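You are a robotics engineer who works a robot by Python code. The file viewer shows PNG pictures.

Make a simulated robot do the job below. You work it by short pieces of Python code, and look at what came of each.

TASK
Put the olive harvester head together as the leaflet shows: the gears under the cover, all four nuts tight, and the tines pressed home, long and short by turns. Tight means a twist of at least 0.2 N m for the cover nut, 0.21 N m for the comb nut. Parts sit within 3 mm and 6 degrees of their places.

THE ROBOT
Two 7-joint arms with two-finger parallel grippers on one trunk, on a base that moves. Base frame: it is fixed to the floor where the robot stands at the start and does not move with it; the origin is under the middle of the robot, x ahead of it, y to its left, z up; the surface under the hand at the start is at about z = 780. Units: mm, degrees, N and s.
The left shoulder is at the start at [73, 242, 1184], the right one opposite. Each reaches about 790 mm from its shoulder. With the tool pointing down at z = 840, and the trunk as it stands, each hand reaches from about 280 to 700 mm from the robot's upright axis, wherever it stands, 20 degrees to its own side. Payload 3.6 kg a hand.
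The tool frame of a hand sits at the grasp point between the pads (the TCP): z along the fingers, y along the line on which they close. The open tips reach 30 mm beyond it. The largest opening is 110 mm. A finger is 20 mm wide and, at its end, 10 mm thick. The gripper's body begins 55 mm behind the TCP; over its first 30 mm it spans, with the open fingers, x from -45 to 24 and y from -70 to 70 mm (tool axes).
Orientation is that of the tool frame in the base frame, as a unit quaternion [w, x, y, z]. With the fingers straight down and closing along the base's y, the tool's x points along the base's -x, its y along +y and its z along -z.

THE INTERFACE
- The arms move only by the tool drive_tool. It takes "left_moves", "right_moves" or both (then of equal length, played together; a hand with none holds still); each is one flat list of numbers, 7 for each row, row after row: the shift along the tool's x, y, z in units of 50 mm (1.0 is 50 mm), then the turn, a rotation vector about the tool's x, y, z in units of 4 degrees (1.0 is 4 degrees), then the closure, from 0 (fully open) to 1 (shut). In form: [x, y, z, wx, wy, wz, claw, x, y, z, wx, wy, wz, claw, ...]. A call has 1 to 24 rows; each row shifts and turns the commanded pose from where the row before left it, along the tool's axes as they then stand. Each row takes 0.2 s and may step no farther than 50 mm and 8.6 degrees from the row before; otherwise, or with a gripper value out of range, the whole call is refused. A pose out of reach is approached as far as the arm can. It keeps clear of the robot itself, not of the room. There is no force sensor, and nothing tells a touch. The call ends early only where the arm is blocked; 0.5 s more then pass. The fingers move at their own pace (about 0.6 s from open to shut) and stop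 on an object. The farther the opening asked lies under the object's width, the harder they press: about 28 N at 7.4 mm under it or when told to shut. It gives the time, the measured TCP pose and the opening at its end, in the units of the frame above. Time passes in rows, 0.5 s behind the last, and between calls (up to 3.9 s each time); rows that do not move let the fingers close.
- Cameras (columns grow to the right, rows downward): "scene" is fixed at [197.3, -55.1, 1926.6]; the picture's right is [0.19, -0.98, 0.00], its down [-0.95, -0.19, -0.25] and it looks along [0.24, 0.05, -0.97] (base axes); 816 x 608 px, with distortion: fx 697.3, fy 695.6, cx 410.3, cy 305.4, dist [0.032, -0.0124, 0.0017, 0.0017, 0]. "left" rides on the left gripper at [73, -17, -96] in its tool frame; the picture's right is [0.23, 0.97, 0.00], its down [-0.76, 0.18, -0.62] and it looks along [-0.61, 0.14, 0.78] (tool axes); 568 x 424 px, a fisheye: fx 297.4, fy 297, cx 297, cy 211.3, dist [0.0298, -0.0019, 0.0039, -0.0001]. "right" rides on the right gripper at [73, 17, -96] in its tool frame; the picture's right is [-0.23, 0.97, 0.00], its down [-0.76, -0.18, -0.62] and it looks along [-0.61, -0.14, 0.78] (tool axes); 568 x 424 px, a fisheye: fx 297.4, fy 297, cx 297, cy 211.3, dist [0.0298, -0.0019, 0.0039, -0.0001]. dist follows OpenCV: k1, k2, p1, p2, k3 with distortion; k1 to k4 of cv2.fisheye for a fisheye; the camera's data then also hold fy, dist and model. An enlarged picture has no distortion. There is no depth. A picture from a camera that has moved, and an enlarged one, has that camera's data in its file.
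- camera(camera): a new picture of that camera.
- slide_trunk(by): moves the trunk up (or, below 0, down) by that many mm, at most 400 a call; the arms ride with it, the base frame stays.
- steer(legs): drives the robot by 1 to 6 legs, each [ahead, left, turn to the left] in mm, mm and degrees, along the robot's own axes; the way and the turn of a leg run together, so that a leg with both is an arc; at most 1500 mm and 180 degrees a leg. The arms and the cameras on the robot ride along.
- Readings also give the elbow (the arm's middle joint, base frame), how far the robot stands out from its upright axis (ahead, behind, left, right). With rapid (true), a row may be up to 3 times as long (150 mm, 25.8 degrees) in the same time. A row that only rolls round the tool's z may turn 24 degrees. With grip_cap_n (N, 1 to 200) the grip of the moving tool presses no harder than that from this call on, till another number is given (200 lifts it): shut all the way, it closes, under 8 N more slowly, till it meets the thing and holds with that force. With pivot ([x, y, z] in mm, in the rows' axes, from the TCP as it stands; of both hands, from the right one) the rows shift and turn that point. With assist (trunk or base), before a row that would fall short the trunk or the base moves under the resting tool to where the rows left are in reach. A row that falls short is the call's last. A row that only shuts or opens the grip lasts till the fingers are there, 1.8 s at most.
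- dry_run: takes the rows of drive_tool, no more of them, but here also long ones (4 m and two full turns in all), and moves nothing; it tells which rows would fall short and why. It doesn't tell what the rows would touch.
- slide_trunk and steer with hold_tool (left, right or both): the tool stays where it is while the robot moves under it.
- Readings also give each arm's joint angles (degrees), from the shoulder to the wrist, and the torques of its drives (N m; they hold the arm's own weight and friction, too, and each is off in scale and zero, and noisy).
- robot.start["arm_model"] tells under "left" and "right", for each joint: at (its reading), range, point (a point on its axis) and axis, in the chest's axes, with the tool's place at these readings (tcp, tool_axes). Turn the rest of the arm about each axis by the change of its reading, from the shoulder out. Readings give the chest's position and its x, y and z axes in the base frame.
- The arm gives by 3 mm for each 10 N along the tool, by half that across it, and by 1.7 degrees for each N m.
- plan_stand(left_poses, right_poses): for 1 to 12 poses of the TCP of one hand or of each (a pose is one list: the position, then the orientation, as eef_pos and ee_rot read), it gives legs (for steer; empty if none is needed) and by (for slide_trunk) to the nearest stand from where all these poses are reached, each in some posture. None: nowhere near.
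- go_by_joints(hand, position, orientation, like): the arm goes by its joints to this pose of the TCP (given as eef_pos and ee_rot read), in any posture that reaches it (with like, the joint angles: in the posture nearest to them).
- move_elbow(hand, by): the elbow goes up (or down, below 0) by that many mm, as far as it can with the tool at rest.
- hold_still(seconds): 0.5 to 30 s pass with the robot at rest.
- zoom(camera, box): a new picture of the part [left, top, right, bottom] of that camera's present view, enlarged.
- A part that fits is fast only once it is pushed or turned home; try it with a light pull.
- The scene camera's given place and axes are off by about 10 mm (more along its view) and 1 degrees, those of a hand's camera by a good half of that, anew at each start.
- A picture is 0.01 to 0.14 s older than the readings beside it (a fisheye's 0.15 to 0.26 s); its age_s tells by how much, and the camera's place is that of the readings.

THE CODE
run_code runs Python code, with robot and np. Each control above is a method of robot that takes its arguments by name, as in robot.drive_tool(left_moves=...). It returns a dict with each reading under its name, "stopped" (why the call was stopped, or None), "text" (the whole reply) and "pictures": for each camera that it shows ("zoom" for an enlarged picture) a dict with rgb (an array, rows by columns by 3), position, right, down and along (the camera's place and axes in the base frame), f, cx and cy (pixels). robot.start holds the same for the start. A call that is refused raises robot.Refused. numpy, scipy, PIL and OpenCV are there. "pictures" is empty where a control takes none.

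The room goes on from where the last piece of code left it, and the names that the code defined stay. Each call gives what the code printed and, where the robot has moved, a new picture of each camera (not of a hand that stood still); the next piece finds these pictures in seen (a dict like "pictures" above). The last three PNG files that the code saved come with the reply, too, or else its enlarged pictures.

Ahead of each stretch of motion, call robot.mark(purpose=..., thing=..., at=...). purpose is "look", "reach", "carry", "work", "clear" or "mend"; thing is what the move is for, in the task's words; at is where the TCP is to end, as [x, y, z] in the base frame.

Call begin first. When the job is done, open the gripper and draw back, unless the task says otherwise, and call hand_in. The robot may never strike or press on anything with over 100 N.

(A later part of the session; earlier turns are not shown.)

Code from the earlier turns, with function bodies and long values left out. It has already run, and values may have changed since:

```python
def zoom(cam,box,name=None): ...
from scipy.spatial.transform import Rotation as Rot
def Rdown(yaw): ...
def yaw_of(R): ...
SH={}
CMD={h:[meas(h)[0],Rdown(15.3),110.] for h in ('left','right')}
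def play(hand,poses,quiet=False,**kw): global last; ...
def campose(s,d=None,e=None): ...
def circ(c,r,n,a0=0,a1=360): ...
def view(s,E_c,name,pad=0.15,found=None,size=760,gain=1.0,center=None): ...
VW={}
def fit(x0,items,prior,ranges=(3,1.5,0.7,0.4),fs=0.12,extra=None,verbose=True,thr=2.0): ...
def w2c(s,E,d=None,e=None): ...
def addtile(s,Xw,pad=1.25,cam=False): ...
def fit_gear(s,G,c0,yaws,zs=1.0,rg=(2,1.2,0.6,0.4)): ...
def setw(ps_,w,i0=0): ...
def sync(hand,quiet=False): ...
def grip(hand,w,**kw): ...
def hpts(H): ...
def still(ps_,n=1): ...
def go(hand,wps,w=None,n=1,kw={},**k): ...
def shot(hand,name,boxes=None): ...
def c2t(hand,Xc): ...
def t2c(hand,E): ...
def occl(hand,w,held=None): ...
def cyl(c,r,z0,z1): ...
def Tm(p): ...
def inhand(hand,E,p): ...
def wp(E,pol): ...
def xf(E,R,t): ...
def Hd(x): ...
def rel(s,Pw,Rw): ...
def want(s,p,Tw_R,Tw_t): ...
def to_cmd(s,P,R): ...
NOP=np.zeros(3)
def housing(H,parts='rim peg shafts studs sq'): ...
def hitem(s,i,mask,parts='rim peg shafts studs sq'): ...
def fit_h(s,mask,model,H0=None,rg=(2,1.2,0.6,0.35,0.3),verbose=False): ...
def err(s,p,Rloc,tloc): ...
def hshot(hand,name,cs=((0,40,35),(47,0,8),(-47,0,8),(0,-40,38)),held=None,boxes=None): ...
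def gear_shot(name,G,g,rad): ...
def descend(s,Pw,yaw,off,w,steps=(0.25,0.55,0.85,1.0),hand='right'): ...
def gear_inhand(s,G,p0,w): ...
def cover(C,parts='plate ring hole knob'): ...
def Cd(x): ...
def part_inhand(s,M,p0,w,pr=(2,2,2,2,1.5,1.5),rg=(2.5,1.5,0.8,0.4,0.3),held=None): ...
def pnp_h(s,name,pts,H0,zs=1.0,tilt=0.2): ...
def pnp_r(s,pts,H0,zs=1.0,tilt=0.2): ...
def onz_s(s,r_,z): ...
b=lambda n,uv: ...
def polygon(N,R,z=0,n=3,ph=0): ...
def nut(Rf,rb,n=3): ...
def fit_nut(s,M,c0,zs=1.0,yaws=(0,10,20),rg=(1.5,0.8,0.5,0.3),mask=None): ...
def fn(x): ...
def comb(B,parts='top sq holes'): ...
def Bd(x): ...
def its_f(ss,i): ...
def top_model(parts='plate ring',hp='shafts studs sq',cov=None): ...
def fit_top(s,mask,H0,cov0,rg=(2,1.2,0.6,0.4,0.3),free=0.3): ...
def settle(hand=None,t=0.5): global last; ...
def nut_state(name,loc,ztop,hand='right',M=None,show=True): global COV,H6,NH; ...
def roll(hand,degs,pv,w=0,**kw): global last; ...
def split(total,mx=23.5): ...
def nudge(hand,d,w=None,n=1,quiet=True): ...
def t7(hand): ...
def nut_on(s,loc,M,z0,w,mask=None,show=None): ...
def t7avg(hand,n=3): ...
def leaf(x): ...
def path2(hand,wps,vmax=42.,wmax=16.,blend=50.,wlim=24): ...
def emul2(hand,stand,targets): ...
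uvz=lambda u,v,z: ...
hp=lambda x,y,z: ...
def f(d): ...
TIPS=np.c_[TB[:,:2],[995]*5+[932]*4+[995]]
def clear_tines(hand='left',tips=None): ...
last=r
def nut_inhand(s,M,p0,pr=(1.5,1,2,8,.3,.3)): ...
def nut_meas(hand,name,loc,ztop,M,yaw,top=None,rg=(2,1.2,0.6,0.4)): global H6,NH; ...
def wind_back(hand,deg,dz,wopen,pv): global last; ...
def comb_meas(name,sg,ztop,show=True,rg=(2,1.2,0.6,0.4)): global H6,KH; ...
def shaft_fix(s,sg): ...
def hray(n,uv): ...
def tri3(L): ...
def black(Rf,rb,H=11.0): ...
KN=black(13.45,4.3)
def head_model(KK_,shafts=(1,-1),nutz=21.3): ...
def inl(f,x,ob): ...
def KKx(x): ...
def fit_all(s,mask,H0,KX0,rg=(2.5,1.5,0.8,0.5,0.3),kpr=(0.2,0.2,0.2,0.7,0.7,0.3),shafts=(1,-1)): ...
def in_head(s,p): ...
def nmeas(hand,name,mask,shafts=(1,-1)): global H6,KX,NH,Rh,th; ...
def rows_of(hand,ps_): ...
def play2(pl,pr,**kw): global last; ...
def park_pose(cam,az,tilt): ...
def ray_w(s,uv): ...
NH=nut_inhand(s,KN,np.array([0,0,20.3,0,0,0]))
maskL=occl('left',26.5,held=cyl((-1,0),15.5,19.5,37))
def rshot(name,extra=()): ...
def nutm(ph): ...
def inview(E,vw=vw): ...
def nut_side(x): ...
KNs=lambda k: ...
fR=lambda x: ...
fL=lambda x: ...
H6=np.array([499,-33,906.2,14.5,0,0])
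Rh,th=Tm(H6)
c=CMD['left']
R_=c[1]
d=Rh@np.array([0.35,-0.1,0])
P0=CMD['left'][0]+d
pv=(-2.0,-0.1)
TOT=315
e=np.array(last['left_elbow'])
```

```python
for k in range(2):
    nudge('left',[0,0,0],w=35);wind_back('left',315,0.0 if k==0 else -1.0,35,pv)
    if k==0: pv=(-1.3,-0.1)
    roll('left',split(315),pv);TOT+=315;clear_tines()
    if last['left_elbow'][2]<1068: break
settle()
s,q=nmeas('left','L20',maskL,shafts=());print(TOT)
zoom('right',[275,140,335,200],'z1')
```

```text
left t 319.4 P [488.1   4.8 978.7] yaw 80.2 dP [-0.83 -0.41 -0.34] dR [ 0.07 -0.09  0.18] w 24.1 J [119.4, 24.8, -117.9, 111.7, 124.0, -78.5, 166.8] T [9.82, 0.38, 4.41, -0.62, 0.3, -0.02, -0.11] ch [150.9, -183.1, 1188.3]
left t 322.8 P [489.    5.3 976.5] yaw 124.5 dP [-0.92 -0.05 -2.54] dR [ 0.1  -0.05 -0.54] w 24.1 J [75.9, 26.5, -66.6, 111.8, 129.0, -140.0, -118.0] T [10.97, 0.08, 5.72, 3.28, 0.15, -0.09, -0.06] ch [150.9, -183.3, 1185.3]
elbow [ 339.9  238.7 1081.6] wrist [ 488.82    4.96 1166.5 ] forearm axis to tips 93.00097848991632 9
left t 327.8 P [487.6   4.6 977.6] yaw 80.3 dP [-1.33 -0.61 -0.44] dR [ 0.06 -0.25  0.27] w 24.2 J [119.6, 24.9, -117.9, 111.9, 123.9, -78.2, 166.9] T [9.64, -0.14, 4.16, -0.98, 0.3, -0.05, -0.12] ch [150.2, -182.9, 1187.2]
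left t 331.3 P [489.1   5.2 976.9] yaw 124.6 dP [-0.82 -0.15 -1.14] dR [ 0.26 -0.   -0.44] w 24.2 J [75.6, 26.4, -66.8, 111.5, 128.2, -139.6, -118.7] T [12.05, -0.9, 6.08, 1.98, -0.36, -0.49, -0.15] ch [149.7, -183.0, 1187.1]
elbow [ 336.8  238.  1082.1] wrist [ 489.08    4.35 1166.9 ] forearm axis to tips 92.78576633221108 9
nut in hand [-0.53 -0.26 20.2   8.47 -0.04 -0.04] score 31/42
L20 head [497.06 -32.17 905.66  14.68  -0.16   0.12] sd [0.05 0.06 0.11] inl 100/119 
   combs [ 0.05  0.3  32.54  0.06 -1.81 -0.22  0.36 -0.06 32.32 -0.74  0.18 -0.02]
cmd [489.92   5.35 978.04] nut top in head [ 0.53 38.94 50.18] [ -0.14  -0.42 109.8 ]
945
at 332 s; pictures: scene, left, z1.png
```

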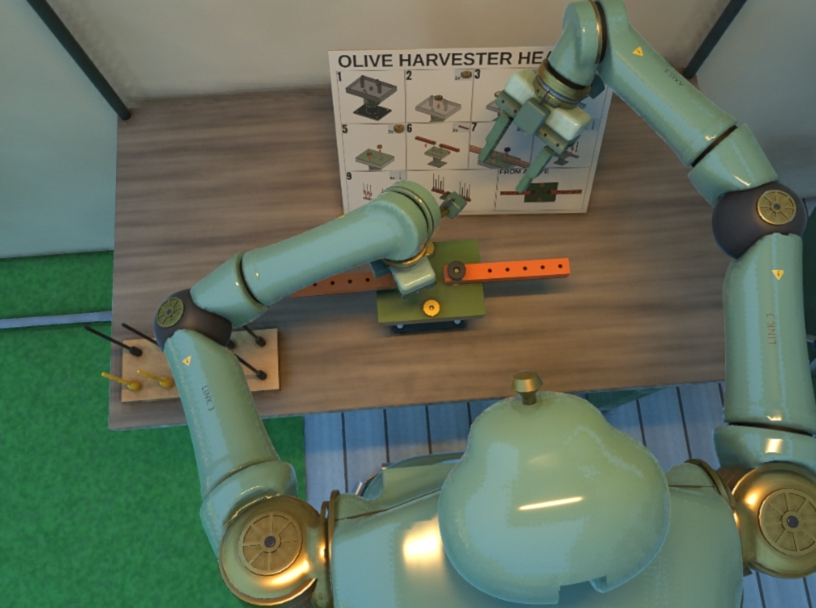

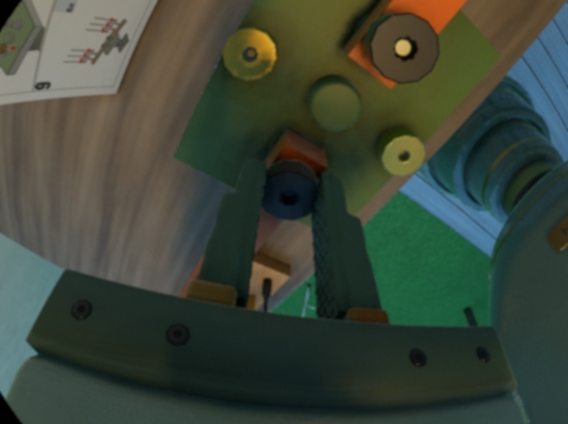

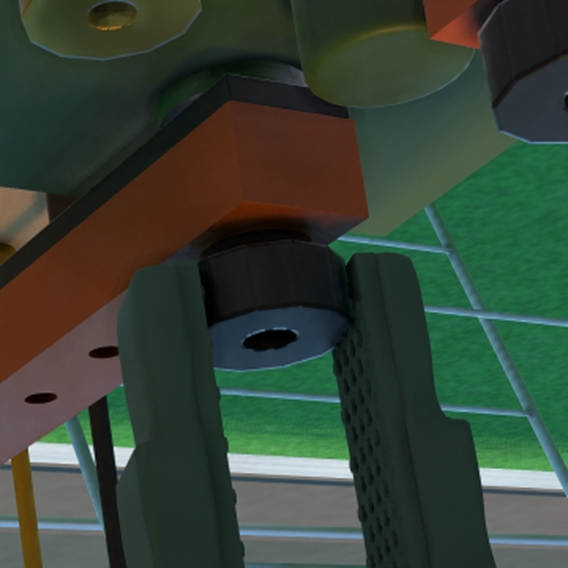

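```python
nudge('left',[0,0,0],w=35);wind_back('left',315,-1.2,35,pv)
roll('left',split(315),pv);TOT+=315;clear_tines()
nudge('left',[0,0,0],w=35);wind_back('left',315,-0.9,35,pv)
roll('left',split(180),pv);TOT+=180;v=t7(  'left')
if v>-0.3:
    roll('left',split(50),pv);TOT+=50
print(TOT);clear_tines()
```

```text
left t 336.5 P [488.5   5.4 977.3] yaw 80.2 dP [-0.43  0.19  0.46] dR [0.01 0.16 0.18] w 24.0 J [119.8, 24.8, -118.3, 111.6, 124.4, -77.9, 166.1] T [9.36, -0.17, 4.15, -0.58, 0.25, -0.18, -0.06] ch [150.2, -183.1, 1187.3]
left t 339.9 P [488.7   5.  974.7] yaw 124.7 dP [-1.22 -0.35 -2.14] dR [-0.1   0.05 -0.28] w 24.0 J [75.6, 26.5, -66.5, 111.6, 128.7, -139.7, -118.3] T [11.41, -0.31, 5.31, 2.28, -0.01, -0.26, -0.14] ch [150.5, -183.6, 1186.2]
elbow [ 339.7  239.2 1081.8] wrist [ 488.88    5.34 1164.7 ] forearm axis to tips 93.31847119116053 9
left t 344.7 P [487.6   4.8 974.6] yaw 80.2 dP [-1.33 -0.41 -1.34] dR [-0.31  0.19  0.18] w 24.4 J [120.3, 24.9, -118.4, 111.9, 124.7, -77.7, 166.1] T [10.45, 1.45, 4.09, -1.19, -0.01, -0.31, -0.17] ch [151.0, -183.9, 1183.2]
left t 346.9 P [487.3   6.6 974.5] yaw -99.8 dP [-2.28 -1.13 -1.44] dR [-0.01 -0.16  0.18] w 24.4 J [95.0, 30.6, -89.3, 112.0, 122.0, -109.7, 1.6] T [11.05, 0.36, 5.64, 0.67, 0.06, -0.45, -0.16] ch [151.5, -183.6, 1185.8]
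left t 348.0 P [489.1   6.2 973.8] yaw -149.6 dP [-1.33 -0.83 -2.14] dR [ 0.06 -0.22  0.38] w 24.4 J [87.7, 29.9, -81.0, 111.7, 122.9, -119.3, -43.7] T [11.58, -0.41, 5.89, 1.92, -0.05, -0.37, -0.3] ch [151.2, -183.5, 1186.3]
1490
elbow [ 341.7  253.4 1136.6] wrist [ 488.37    6.   1163.8 ] forearm axis to tips 144.62682259984555 3
at 348 s; pictures: scene, left
```

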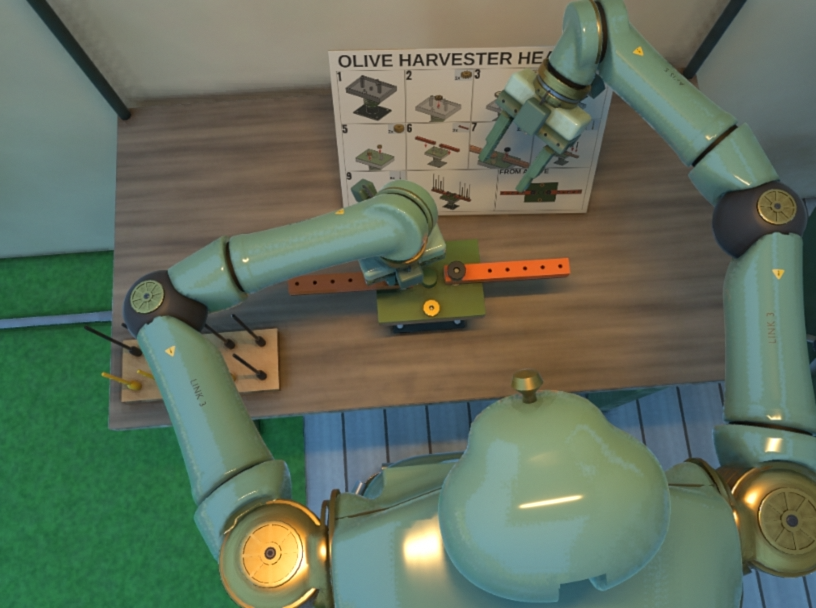

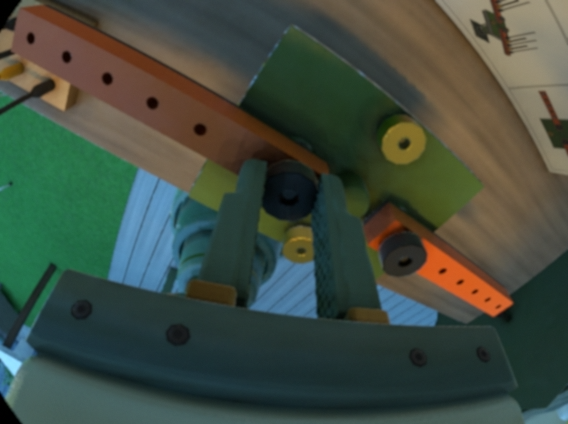

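```python
s=shot('left','L21',boxes=[]);addtile(s,t2c('left',circ((0,0,20.5),16,8)),cam=True);NH=nut_inhand(s,KN,NH)
for d in (28,24):
    roll('left',split(d),pv);TOT+=d
    if t7('left')<-0.52: break
settle('left')
s,q=nmeas('left','L22',maskL,shafts=());print(TOT)
zoom('right',[275,140,335,200],'z1')
```

```text
nut in hand [-0.53 -0.27 19.88  7.48  0.01 -0.04] score 32/43
left t 348.9 P [490.   6. 974.] yaw -177.5 dP [-0.55 -0.41 -1.94] dR [0.   0.   0.52] w 24.4 J [83.5, 29.1, -75.9, 111.6, 124.4, -125.7, -68.5] T [11.73, 0.05, 6.16, 2.12, -0.27, -0.64, -0.36] ch [151.5, -183.6, 1185.4]
left t 349.7 P [489.9   5.5 974. ] yaw 158.3 dP [-0.52 -0.39 -1.94] dR [0.   0.   0.32] w 24.4 J [80.6, 28.2, -72.5, 111.5, 125.5, -130.4, -90.0] T [10.65, -0.37, 5.26, 2.41, 0.03, -0.41, -0.44] ch [151.2, -183.6, 1185.5]
left t 350.2 P [489.9   5.5 974. ] yaw 158.2 dP [-0.52 -0.39 -1.94] dR [-0.02 -0.11  0.21] w 24.4 J [80.6, 28.2, -72.5, 111.5, 125.5, -130.5, -90.3] T [10.56, -0.02, 4.73, 2.09, -0.01, -0.21, -0.24] ch [151.3, -183.6, 1185.5]
nut in hand [-0.83 -0.22 20.4   8.75  0.05  0.03] score 30/43
L22 head [496.54 -32.97 903.24  14.58  -0.     0.17] sd [0.08 0.05 0.11] inl 190/273 
   combs [ 0.13  0.03 32.48 -1.   -0.3  -0.16  0.37  0.06 32.29 -0.64 -0.13  0.05]
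cmd [490.42   5.89 975.94] nut top in head [ 0.91 39.59 48.33] [ -0.28  -0.01 143.68]
1542
at 350 s; pictures: scene, left, z1.png
```

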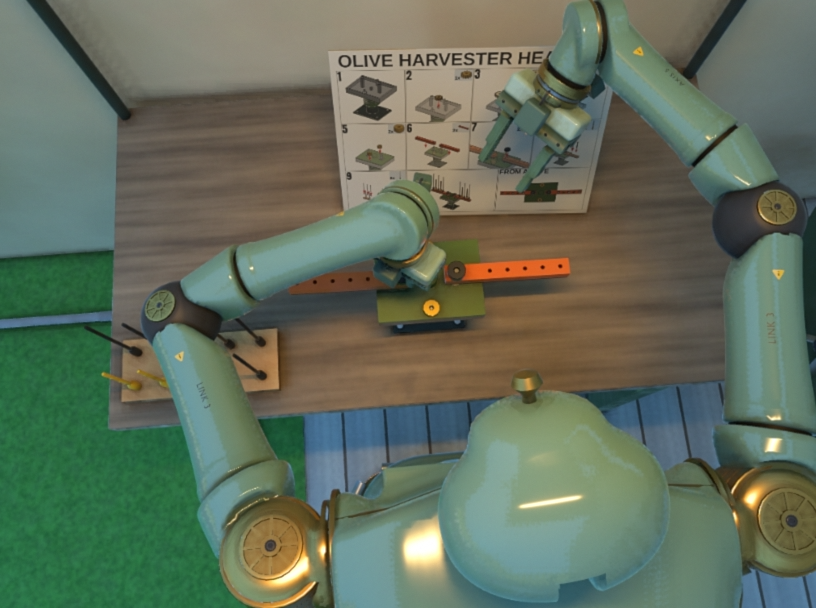

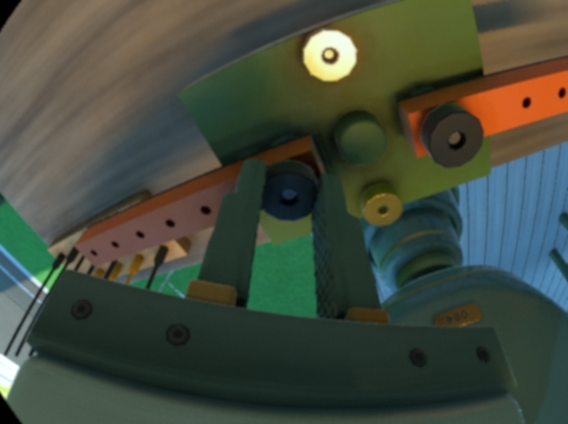

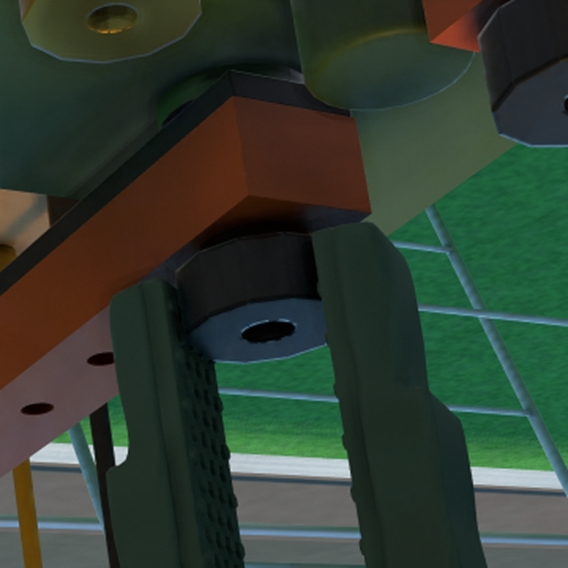

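```python
H6=np.array([499,-33,906.2,14.5,0,0]);Rh,th=Tm(H6)
YT=58
c=CMD['left'];y0=yaw_of(c[1])-360;print(y0)
P8=np.r_[TIPS[8][:2],990]
wps=[(c[0]+[0,0,45],y0+10),(np.r_[c[0][:2]*0.7+P8[:2]*0.3,1055],y0+100),(np.r_[c[0][:2]*0.25+P8[:2]*0.75,1060],y0+200),(np.r_[P8[:2],1050],YT-4),(P8,YT)]
pl=[(P,R,30) for P,R,w in path2('left',wps,wmax=19,vmax=40,blend=30)]
print(len(pl),[round(np.degrees((a[1].inv()*b[1]).magnitude())) for a,b in zip(pl[:-1],pl[1:])]);print(np.array([p[0] for p in pl]))
print(robot.dry_run(left_moves=rows_of('left',pl))['text'])
for nm,seq in [('short',[np.r_[TIPS[8][:2],939],np.r_[TIPS[8][:2],1160],hp(0,-168,250),hp(0,-168,170),hp(0,-168,250),np.r_[TIPS[5][:2],1100],np.r_[TIPS[5][:2],939],np.r_[TIPS[5][:2],1160],hp(0,168,250),hp(0,168,170)]),('long',[np.r_[TIPS[9][:2],976],np.r_[TIPS[9][:2],1150],hp(-45,-194,245),hp(0,-194,200),hp(0,-194,290),np.r_[TIPS[0][:2],1150],np.r_[TIPS[0][:2],976],np.r_[TIPS[0][:2],1150],hp(0,194,200)])]:
    print(nm,robot.dry_run(left_moves=rows_of('left',[pl[4],pl[8],pl[-1]]+[(P,Rdown(YT),0) for P in seq]))['text'])
```

```text
-202.0
18 [12, 18, 18, 18, 18, 18, 18, 18, 18, 18, 18, 18, 18, 18, 6, 2, 1]
[[ 490.42    5.89  996.89]
 [ 487.05   10.67 1016.44]
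 [ 476.35   25.84 1029.82]
 [ 465.03   41.9  1037.16]
 [ 454.31   57.11 1044.01]
 [ 442.33   74.11 1050.55]
 [ 429.94   91.69 1054.64]
 [ 416.92  110.15 1056.26]
 [ 402.45  130.67 1057.17]
 [ 387.99  151.2  1058.07]
 [ 373.52  171.72 1058.97]
 [ 359.07  192.21 1058.9 ]
 [ 344.68  212.63 1057.1 ]
 [ 330.32  233.   1053.96]
 [ 317.21  251.59 1043.83]
 [ 312.74  257.94 1020.38]
 [ 312.74  257.94  997.62]
 [ 312.74  257.94  990.  ]]
every row is in reach
short left hand would fall short: row 6, 7, 8, 9, 11, 12 (row 6: joint 2 at its end (1 is at the shoulder); short by 228.0 mm and 0.0 degrees; another posture of the arm reaches the last pose; with assist the robot looks for a place from which the rows are in reach)
long every row is in reach
at 350 s; pictures: scene
```

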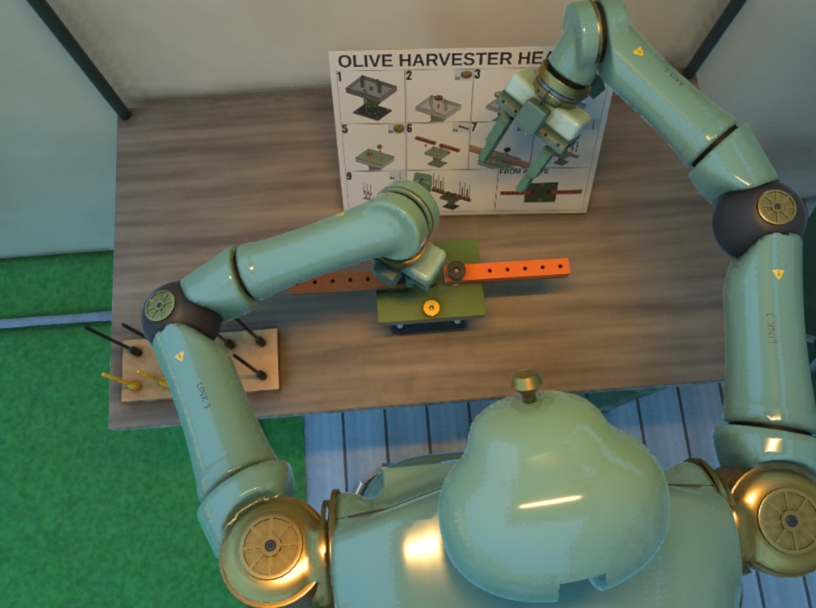

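```python
U3=np.r_[np.cos(np.radians(15)),np.sin(np.radians(15)),0];V3=np.r_[-U3[1],U3[0],0]
def tp(i,z,du=0,dv=0): return np.r_[TIPS[i][:2],z]+du*U3+dv*V3
for Y in (58,45,30,15):
    for nm,seq in [('R4',[tp(8,939),tp(8,1030),tp(9,1080,-28),hp(-70,120,205),hp(-45,0,205),hp(-30,-120,205),hp(0,-168,205),hp(0,-168,170),hp(0,-168,215),hp(-40,0,215),tp(9,1100),tp(7,1050),tp(7,939)]),
                   ('R5',[tp(9,976),tp(9,1060),hp(-70,150,230),hp(-45,0,240),hp(-45,-150,240),hp(0,-194,235),hp(0,-194,200),hp(0,-194,275),hp(-40,0,275),tp(4,1100),tp(4,976)])]:
        print(Y,nm,robot.dry_run(left_moves=rows_of('left',[pl[4],pl[8],pl[12],(pl[-1][0],Rdown(Y),0)]+[(P,Rdown(Y),0) for P in seq]))['text'])
```

```text
58 R4 every row is in reach
58 R5 every row is in reach
45 R4 every row is in reach
45 R5 every row is in reach
30 R4 every row is in reach
30 R5 every row is in reach
15 R4 every row is in reach
15 R5 every row is in reach
at 350 s; pictures: scene
```

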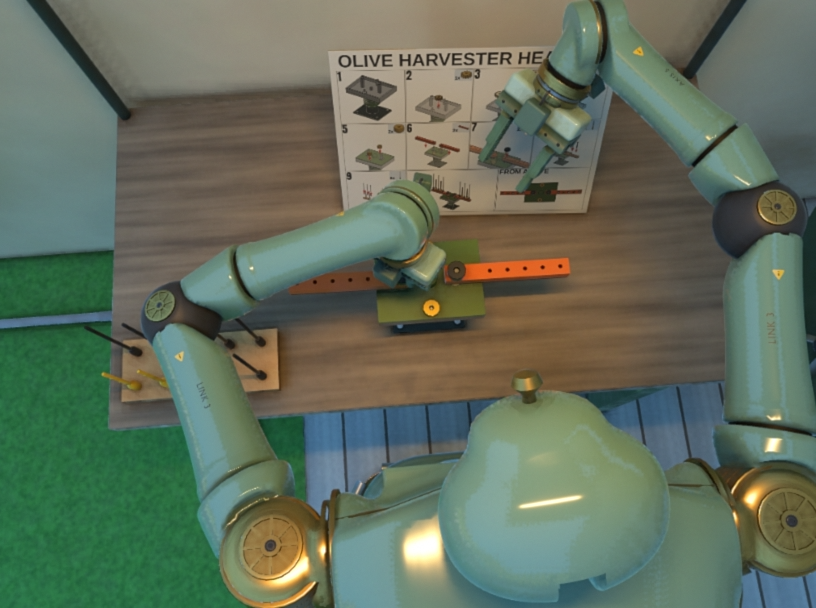

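```python
robot.mark(purpose='clear',thing='left comb nut',at=[490.4,5.9,1020.])
nudge('left',[0,0,0],w=36)
robot.mark(purpose='reach',thing='short tine',at=[float(P8[0]),float(P8[1]),939.])
pl=[(P,R,36 if i<3 else 28) for i,(P,R,w) in enumerate(pl)]
play('left',pl,rapid=True);settle('left');clear_tines()
s=shot('left','L23')
E=np.vstack([circ(np.r_[t[:2],z],r,10) for t in TIPS for z,r in ((800,8),(t[2],3))])
view(s,w2c(s,E),'v1',size=1200,center=np.r_[w2c(s,circ(tp(8,900),1,4))[0,:3],0.62],gain=1.2)
```

```text
left t 354.8 P [312.3 257.4 990.1] yaw 57.7 dP [-0.44 -0.54  0.1 ] dR [-0.01  0.26 -0.26] w 27.8 J [123.9, 91.9, -115.6, 134.0, 125.0, -110.3, 120.4] T [4.15, -6.3, 4.14, 0.92, -0.04, 0.04, -0.12] ch [149.9, -183.3, 1185.7]
left t 355.3 P [312.4 257.4 990.5] yaw 57.6 dP [-0.34 -0.54  0.5 ] dR [ 0.04  0.16 -0.36] w 27.8 J [124.0, 92.0, -115.6, 134.0, 125.0, -110.3, 120.4] T [4.52, -6.51, 4.7, 0.9, 0.02, 0.02, -0.1] ch [150.0, -183.3, 1185.7]
elbow [  44.3  361.2 1178.8] wrist [ 312.92  257.25 1180.5 ] forearm axis to tips 192.17830507021355 9
at 355 s; pictures: scene, left, v1.png
```

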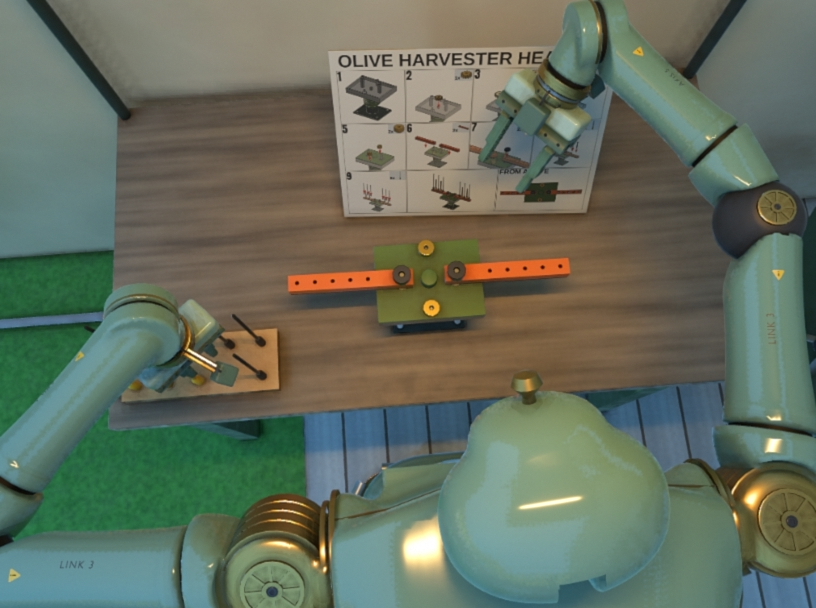

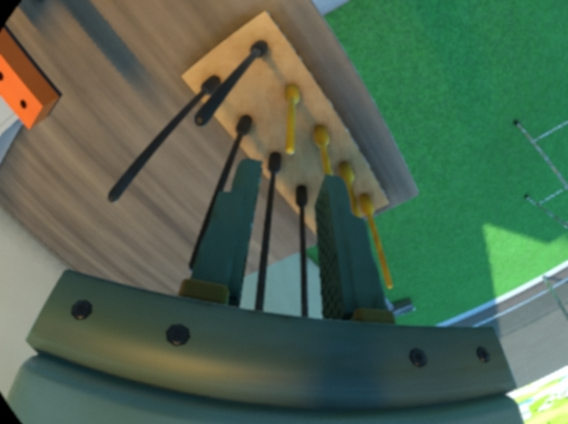

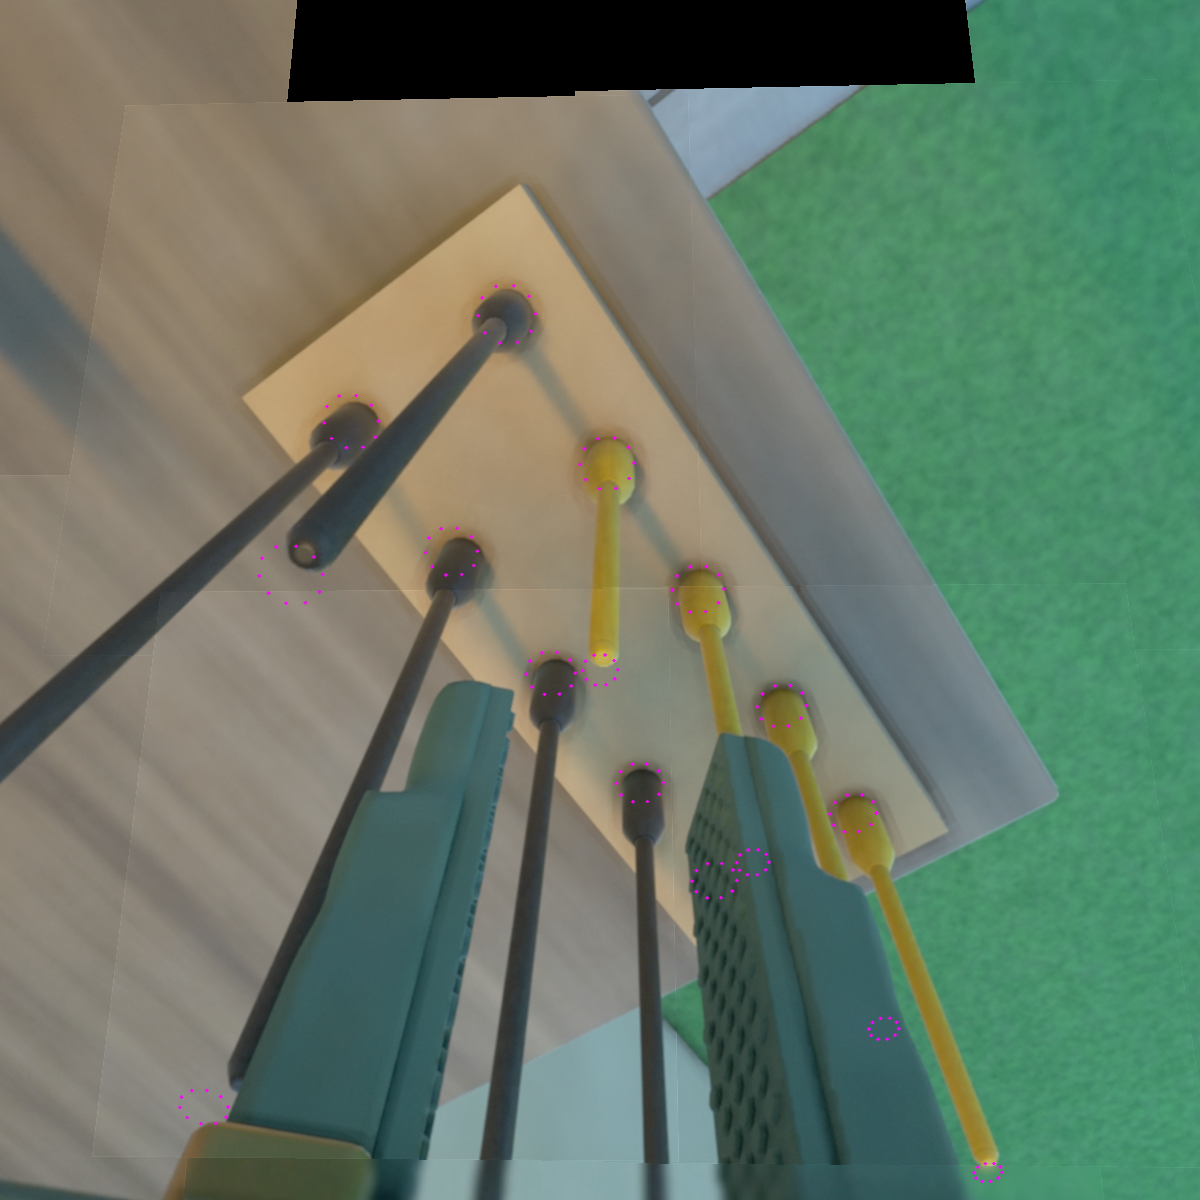

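```python
s=SH['L23']
for b in ([260,75,330,165],[180,30,280,130],[300,110,400,210],[340,180,410,300],[90,110,200,220],[225,105,325,215]): s['tiles'].append(zoom('left',b))
view(s,w2c(s,np.vstack([circ(tp(8,800),9,8),circ(tp(8,930),4,8)])),'v1_',size=1000,gain=1.1,pad=0.2)
sR=shot('right','R81',boxes=[[215,60,345,190],[320,30,450,160],[400,0,520,120],[235,140,315,220],[220,140,290,210],[220,190,300,270]])
view(sR,w2c(sR,np.vstack([circ(t,9,8) for t in TIPS]+[circ(np.r_[t[:2],790],9,8) for t in TIPS])),'v2_',size=1000,gain=1.1,pad=0.05)
```

```text
at 355 s; pictures: v1_.png, v2_.png
```

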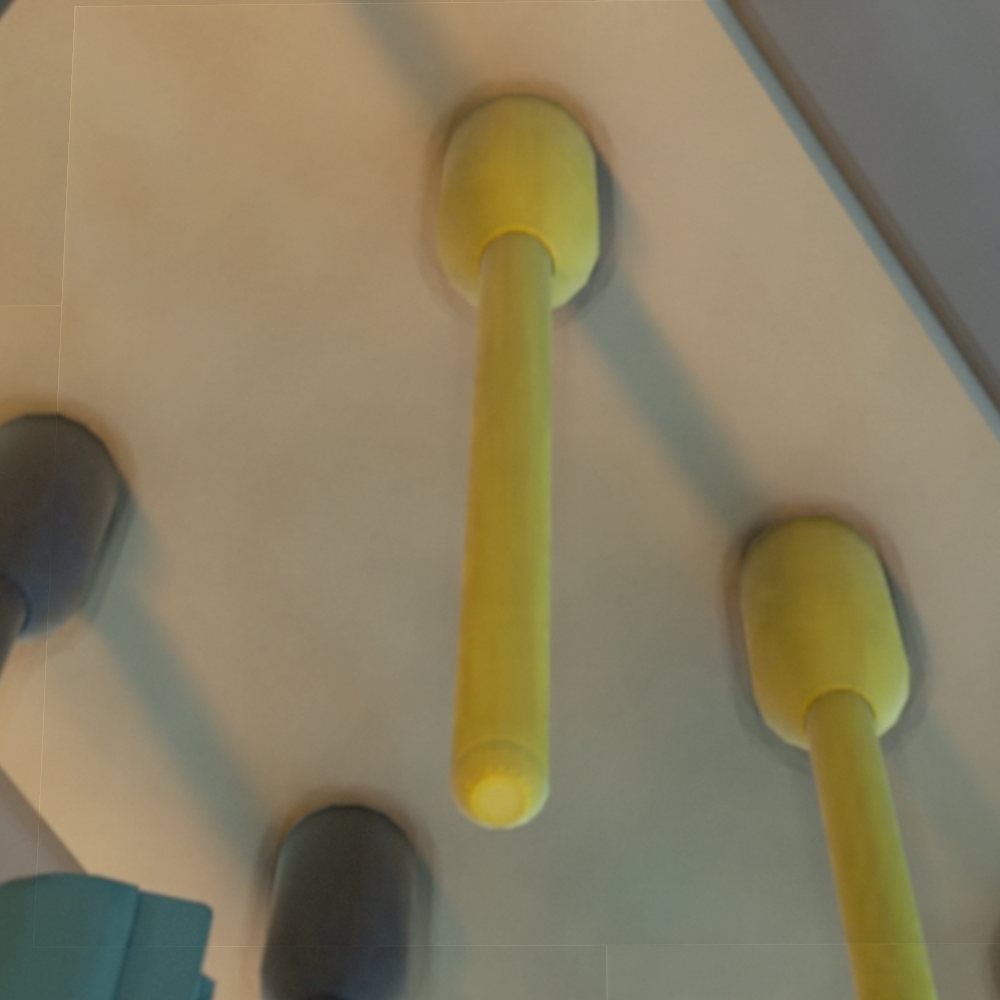

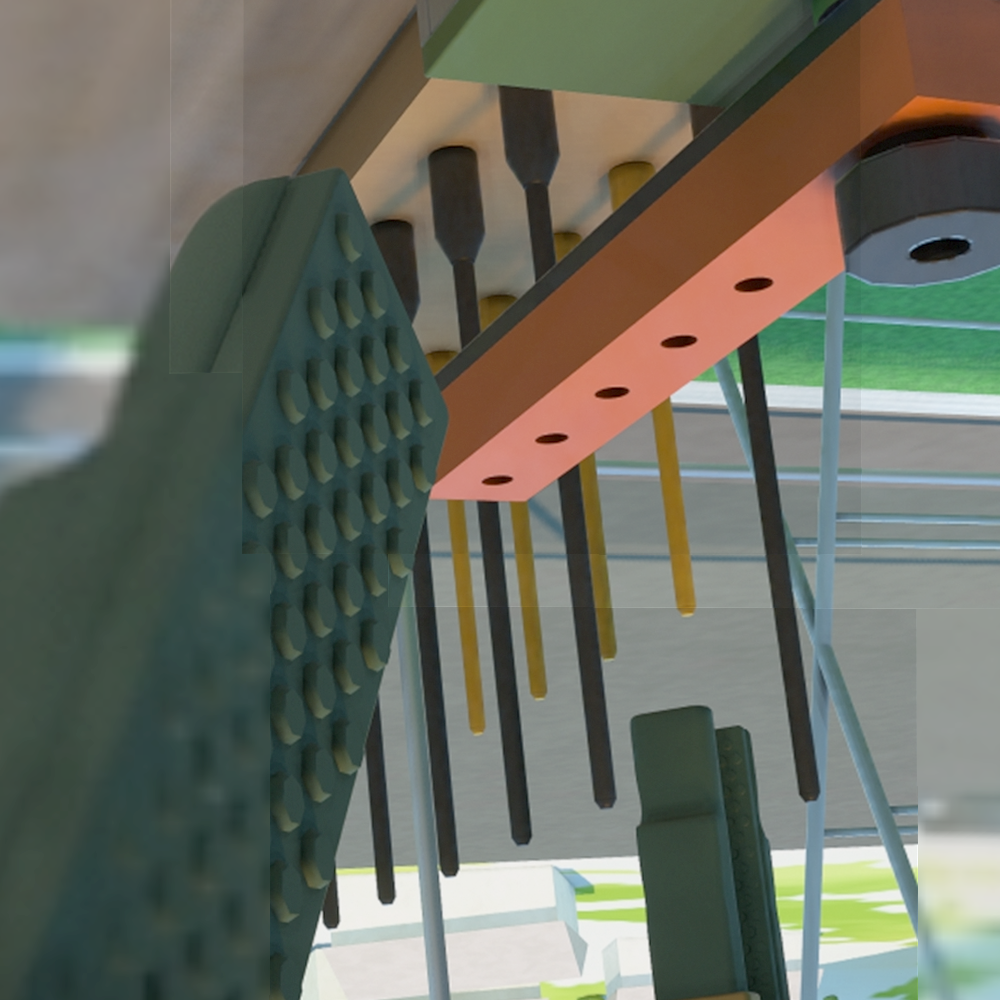

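```python
def vr(name,uv):
    v=VW[name];d=np.r_[(np.array(uv,float)-v['c'])/v['f'],1]@v['Rv'];R_,t_=campose(v['s']);d=R_@d;return t_,d/np.linalg.norm(d)
def tri(rays):
    A=sum(np.eye(3)-np.outer(d,d) for o,d in rays);b=sum((np.eye(3)-np.outer(d,d))@o for o,d in rays);P=np.linalg.solve(A,b)
    return P,[round(float(np.linalg.norm(np.cross(P-o,d))),2) for o,d in rays]
for i,a,b in [(8,('v1_',(496,797)),(686,614)),(9,('v1',(303,552)),(810,799)),(5,('v1',(986,1160)),(478,734))]:
    print(i,TIPS[i],*tri([vr(*a),vr('v2_',b)]))
def onzr(r,z): o,d=r;return o+d*(z-o[2])/d[2]
print(onzr(vr('v1_',(520,172)),800))
def lathe(cam,segs):
    """silhouette points of cone pieces (z0,r0,z1,r1,n) round the z axis, seen from cam"""
    out=[];rho=np.hypot(cam[0],cam[1]);a0=np.arctan2(cam[1],cam[0])
    for z0,r0,z1,r1,n in segs:
        k=(r1-r0)/(z1-z0)
        for t in (np.arange(n)+0.5)/n:
            z=z0+(z1-z0)*t;r=r0+(r1-r0)*t;cs=np.clip((r+k*(cam[2]-z))/rho,-0.98,0.98)
            for sg in (1,-1):
                a=a0+sg*np.arccos(cs);e=np.array([np.cos(a),np.sin(a)]);T=np.r_[k*e,1];out.append(np.r_[r*e,z,T/np.linalg.norm(T)])
    return np.array(out)
def arc(cam,z,r,near=True,n=11,half=65):
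    a=np.arctan2(cam[1],cam[0])+(0 if near else np.pi)+np.radians(np.linspace(-half,half,n))
    return np.c_[r*np.cos(a),r*np.sin(a),np.full(n,z),-np.sin(a),np.cos(a),np.zeros(n)]
def axR(lx,ly): 
    """axis leaning by lx, ly degrees towards x, y"""
    return Rot.from_rotvec(np.radians([-ly,lx,0])).as_matrix()
TD=dict(rh=7.4,hh=24.,r0=3.0,r1=2.7,Ls=130.,Ll=192.5,hc=34.)
def tine_E(s,base,R,L,D=None,parts='hub base rod tip'):
    D=D or TD;cam=R.T@(campose(s)[1]-base);E=[]
    if 'hub' in parts: E.append(lathe(cam,[(2,D['rh'],D['hh']-2,D['rh'],8)]))
    if 'base' in parts: E.append(arc(cam,0,D['rh']))
    if 'rod' in parts: E.append(lathe(cam,[(D['hc']+22,D['r0'],L-8,D['r1'],16)]))
    if 'tip' in parts: E.append(arc(cam,L,1.6,False,7,60))
    return w2c(s,xf(wp(np.vstack(E),NOP),R,base))
f=lambda x:tine_E(s,np.r_[x[:2],800],axR(x[2],x[3]),130,dict(TD,rh=x[4],r0=x[5],r1=x[6]),'hub base rod')
x,sd,obs=fit(np.r_[TIPS[8][:2]+[-0.5,0.5],0,0,7.4,3,2.7],[(s,f)],[2,2,0.5,0.5,0.5,0.5,0.5],ranges=(2,1.2,0.7,0.4));print(x,sd)
view(s,f(x),'v3',size=900,found=obs[0][1])
```

```text
8 [312.74 257.94 932.  ] [311.01 255.37 930.46] [1.19, 1.19]
9 [324.65 208.42 995.  ] [323.63 206.91 990.53] [1.17, 1.17]
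5 [274.5 403.2 932. ] [273.61 398.71 931.25] [1.05, 1.05]
[311.73 257.64 800.  ]
n [59] med [0.02]
[311.84 257.72   0.12  -0.03   7.06   2.84   2.65] [0.11 0.19 0.19 0.46 0.1  0.1  0.09]
at 355 s; pictures: v3.png
```

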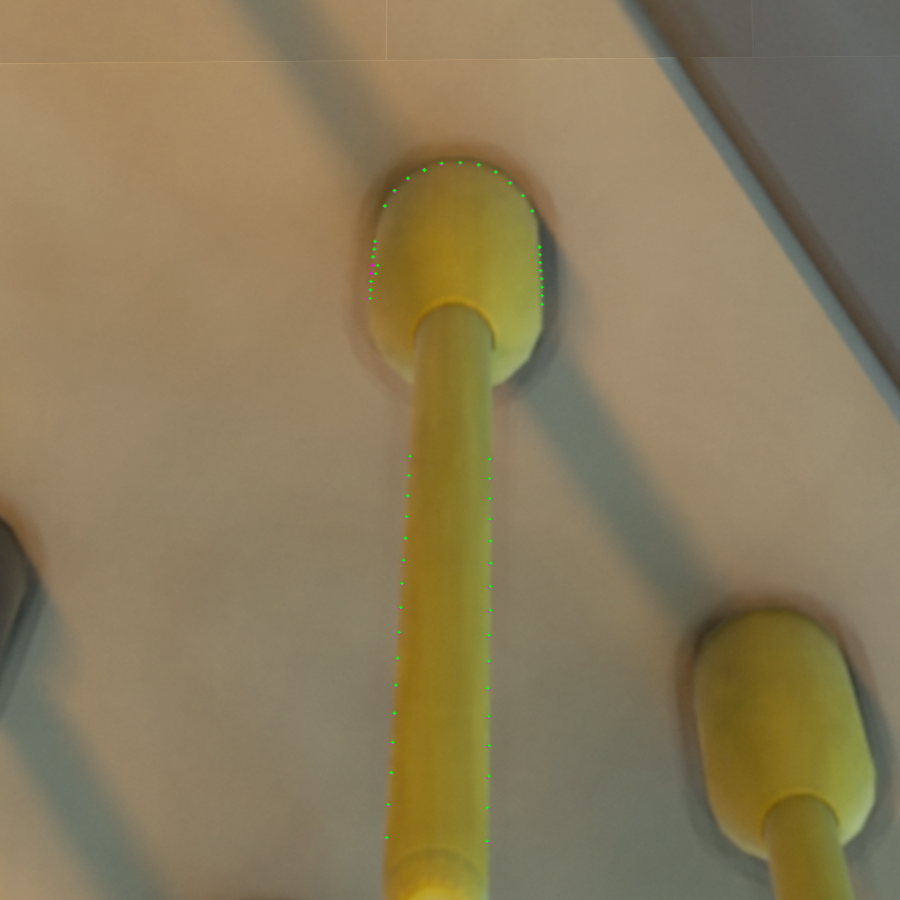

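```python
TD.update(rh=7.05,r0=2.82,r1=2.68,Ll=191.)
mo=occl('left',28)
TP=np.zeros((10,3));LEAN=np.zeros((10,2))
allE=[];allF=[]
for i in range(10):
    L=130 if 5<=i<=8 else 191
    f=lambda x:tine_E(s,np.r_[x[:2],800],axR(x[2],x[3]),L,None,'hub base rod' if i!=9 else 'base rod')
    x,sd,obs=fit(np.r_[TIPS[i][:2]+([-1,0] if i>=5 else [-2.2,1]),0,0],[(s,f,mo)],[2,2,0.3,0.3],ranges=(2.5,1.5,0.7,0.4),verbose=False)
    TP[i]=np.r_[x[:2],800+L];LEAN[i]=x[2:];print(i,x,sd,inl(f,x,obs[0]),'uv',np.round([TP[i]@U3,TP[i]@V3],1));allE.append(f(x));allF.append(obs[0][1])
view(s,np.vstack(allE),'v1',size=1200,center=np.r_[w2c(s,circ(tp(8,900),1,4))[0,:3],0.62],gain=1.2,found=np.vstack(allF))
r=vr('v1_',(496,797));z=np.linspace(920,940,81);print(z[np.argmin([np.linalg.norm(onzr(r,k)[:2]-TP[8][:2]) for k in z])])
```

```text
0 [326.   416.18   0.     0.  ] [2.  2.  0.3 0.3] 0/0 uv [422.6 317.6]
1 [339.63 368.71   0.15  -0.  ] [0.14 0.18 0.12 0.29] 19/45 uv [423.5 268.2]
2 [352.48 319.94   0.15   0.02] [0.12 0.15 0.15 0.26] 41/55 uv [423.3 217.8]
3 [365.16 271.28   0.13  -0.1 ] [0.13 0.13 0.22 0.22] 28/37 uv [422.9 167.5]
4 [377.85 222.64   0.12  -0.14] [0.16 0.1  0.26 0.11] 43/56 uv [422.6 117.3]
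5 [273.41 403.23  -0.02  -0.  ] [0.14 0.22 0.1  0.3 ] 31/35 uv [368.5 318.7]
6 [286.2  353.91  -0.05   0.  ] [0.12 0.24 0.24 0.3 ] 17/22 uv [368.  267.8]
7 [298.9  305.7    0.02  -0.  ] [0.1  0.18 0.12 0.3 ] 31/36 uv [367.8 217.9]
8 [311.84 257.71   0.12  -0.02] [0.09 0.13 0.12 0.27] 57/59 uv [367.9 168.2]
9 [324.5  208.57   0.1   -0.1 ] [0.17 0.12 0.2  0.11] 39/43 uv [367.4 117.5]
928.0
at 355 s; pictures: v1.png
```

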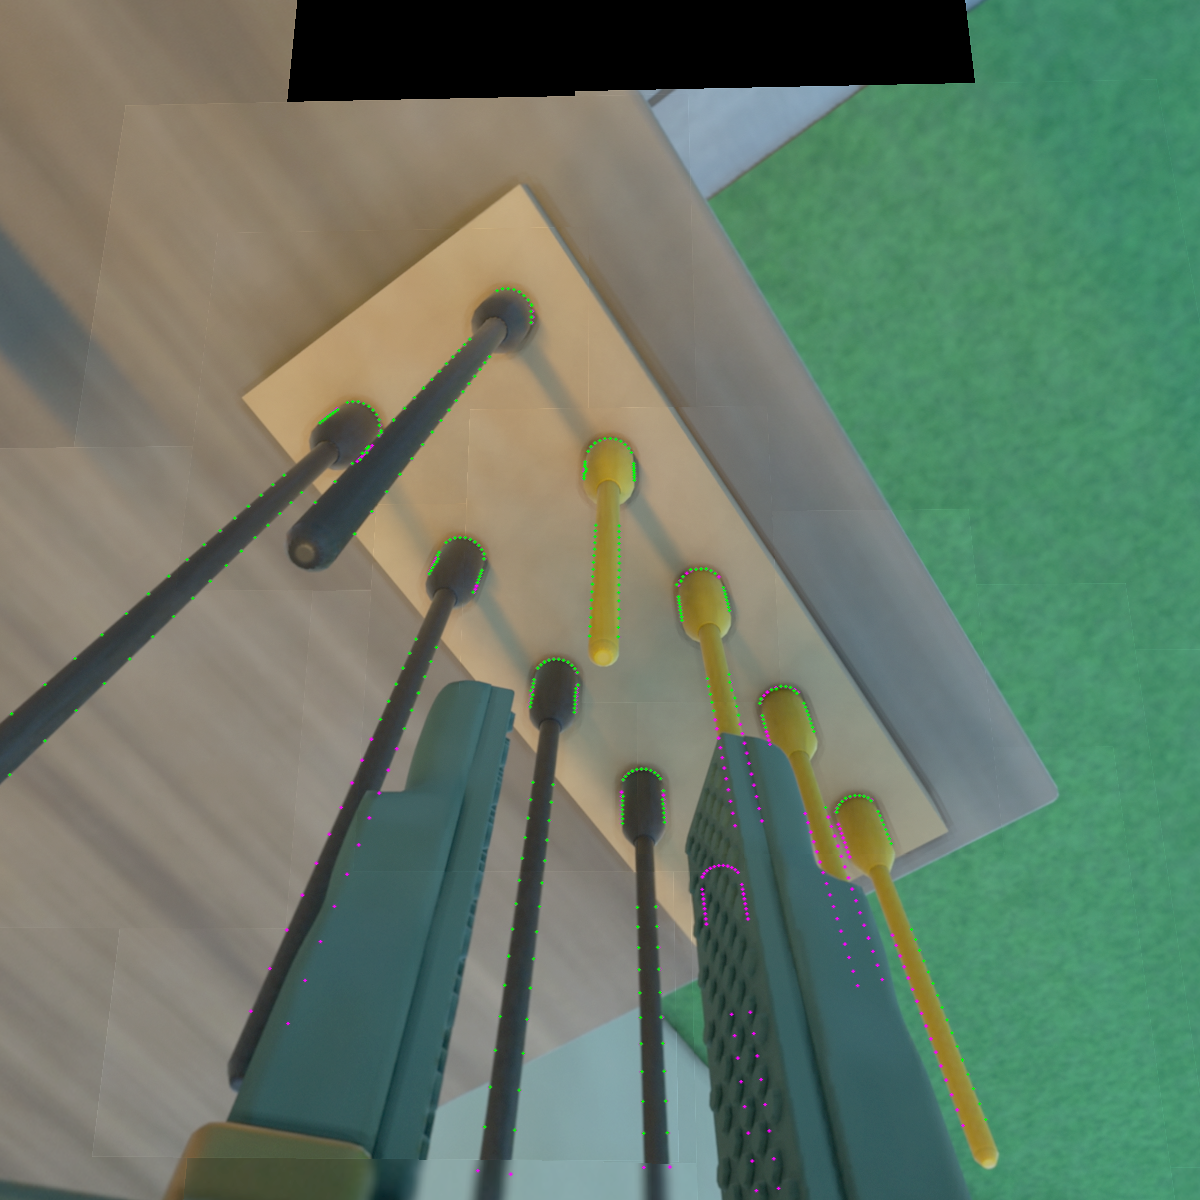

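```python
TP[0]=np.r_[(423.8*U3+318.4*V3)[:2],991]
TP[5:9,2]=929
CP=np.array([to_cmd(s,TP[i],Rdown(YT).as_matrix())[0] for i in range(10)]);print(CP)
RT=Rdown(YT);c=CMD['left'];G=np.r_[CP[8][:2],936.]
ps_=[(c[0]+(G-c[0])*np.array([min(1,2*a),min(1,2*a),a]),RT,w) for a,w in ((0.25,24),(0.6,20),(0.9,16),(1,16))]
play('left',ps_,quiet=True);grip('left',0);settle('left')
s=shot('left','L24',boxes=[[200,30,380,210],[255,70,335,150],[250,130,340,220],[150,0,300,150]])
view(s,tine_E(s,np.r_[TP[8][:2],800],np.eye(3),129),'v1',size=900,pad=0.5)
```

```text
[[326.65 415.89 990.35]
 [339.56 367.42 990.41]
 [352.62 318.71 990.46]
 [365.52 270.11 990.52]
 [378.44 221.53 990.58]
 [273.4  401.62 928.16]
 [286.41 352.36 928.22]
 [299.33 304.21 928.27]
 [312.49 256.28 928.33]
 [325.14 207.21 990.38]]
left t 357.1 P [310.3 255.3 936.7] yaw 57.9 dP [-2.19 -0.98  0.7 ] dR [-0.09 -0.31 -0.1 ] w 4.2 J [116.5, 91.1, -120.5, 133.4, 110.5, -97.2, 115.3] T [4.42, -4.04, 3.98, 1.34, -0.07, -0.1, -0.05] ch [150.0, -183.3, 1185.7]
left t 357.6 P [310.3 255.3 936.7] yaw 57.9 dP [-2.19 -0.98  0.7 ] dR [-0.09 -0.31 -0.1 ] w 4.2 J [116.5, 91.1, -120.5, 133.4, 110.5, -97.1, 115.3] T [3.84, -4.03, 4.1, 0.98, -0.1, -0.07, -0.12] ch [150.0, -183.3, 1185.7]
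at 358 s; pictures: scene, left, v1.png
```

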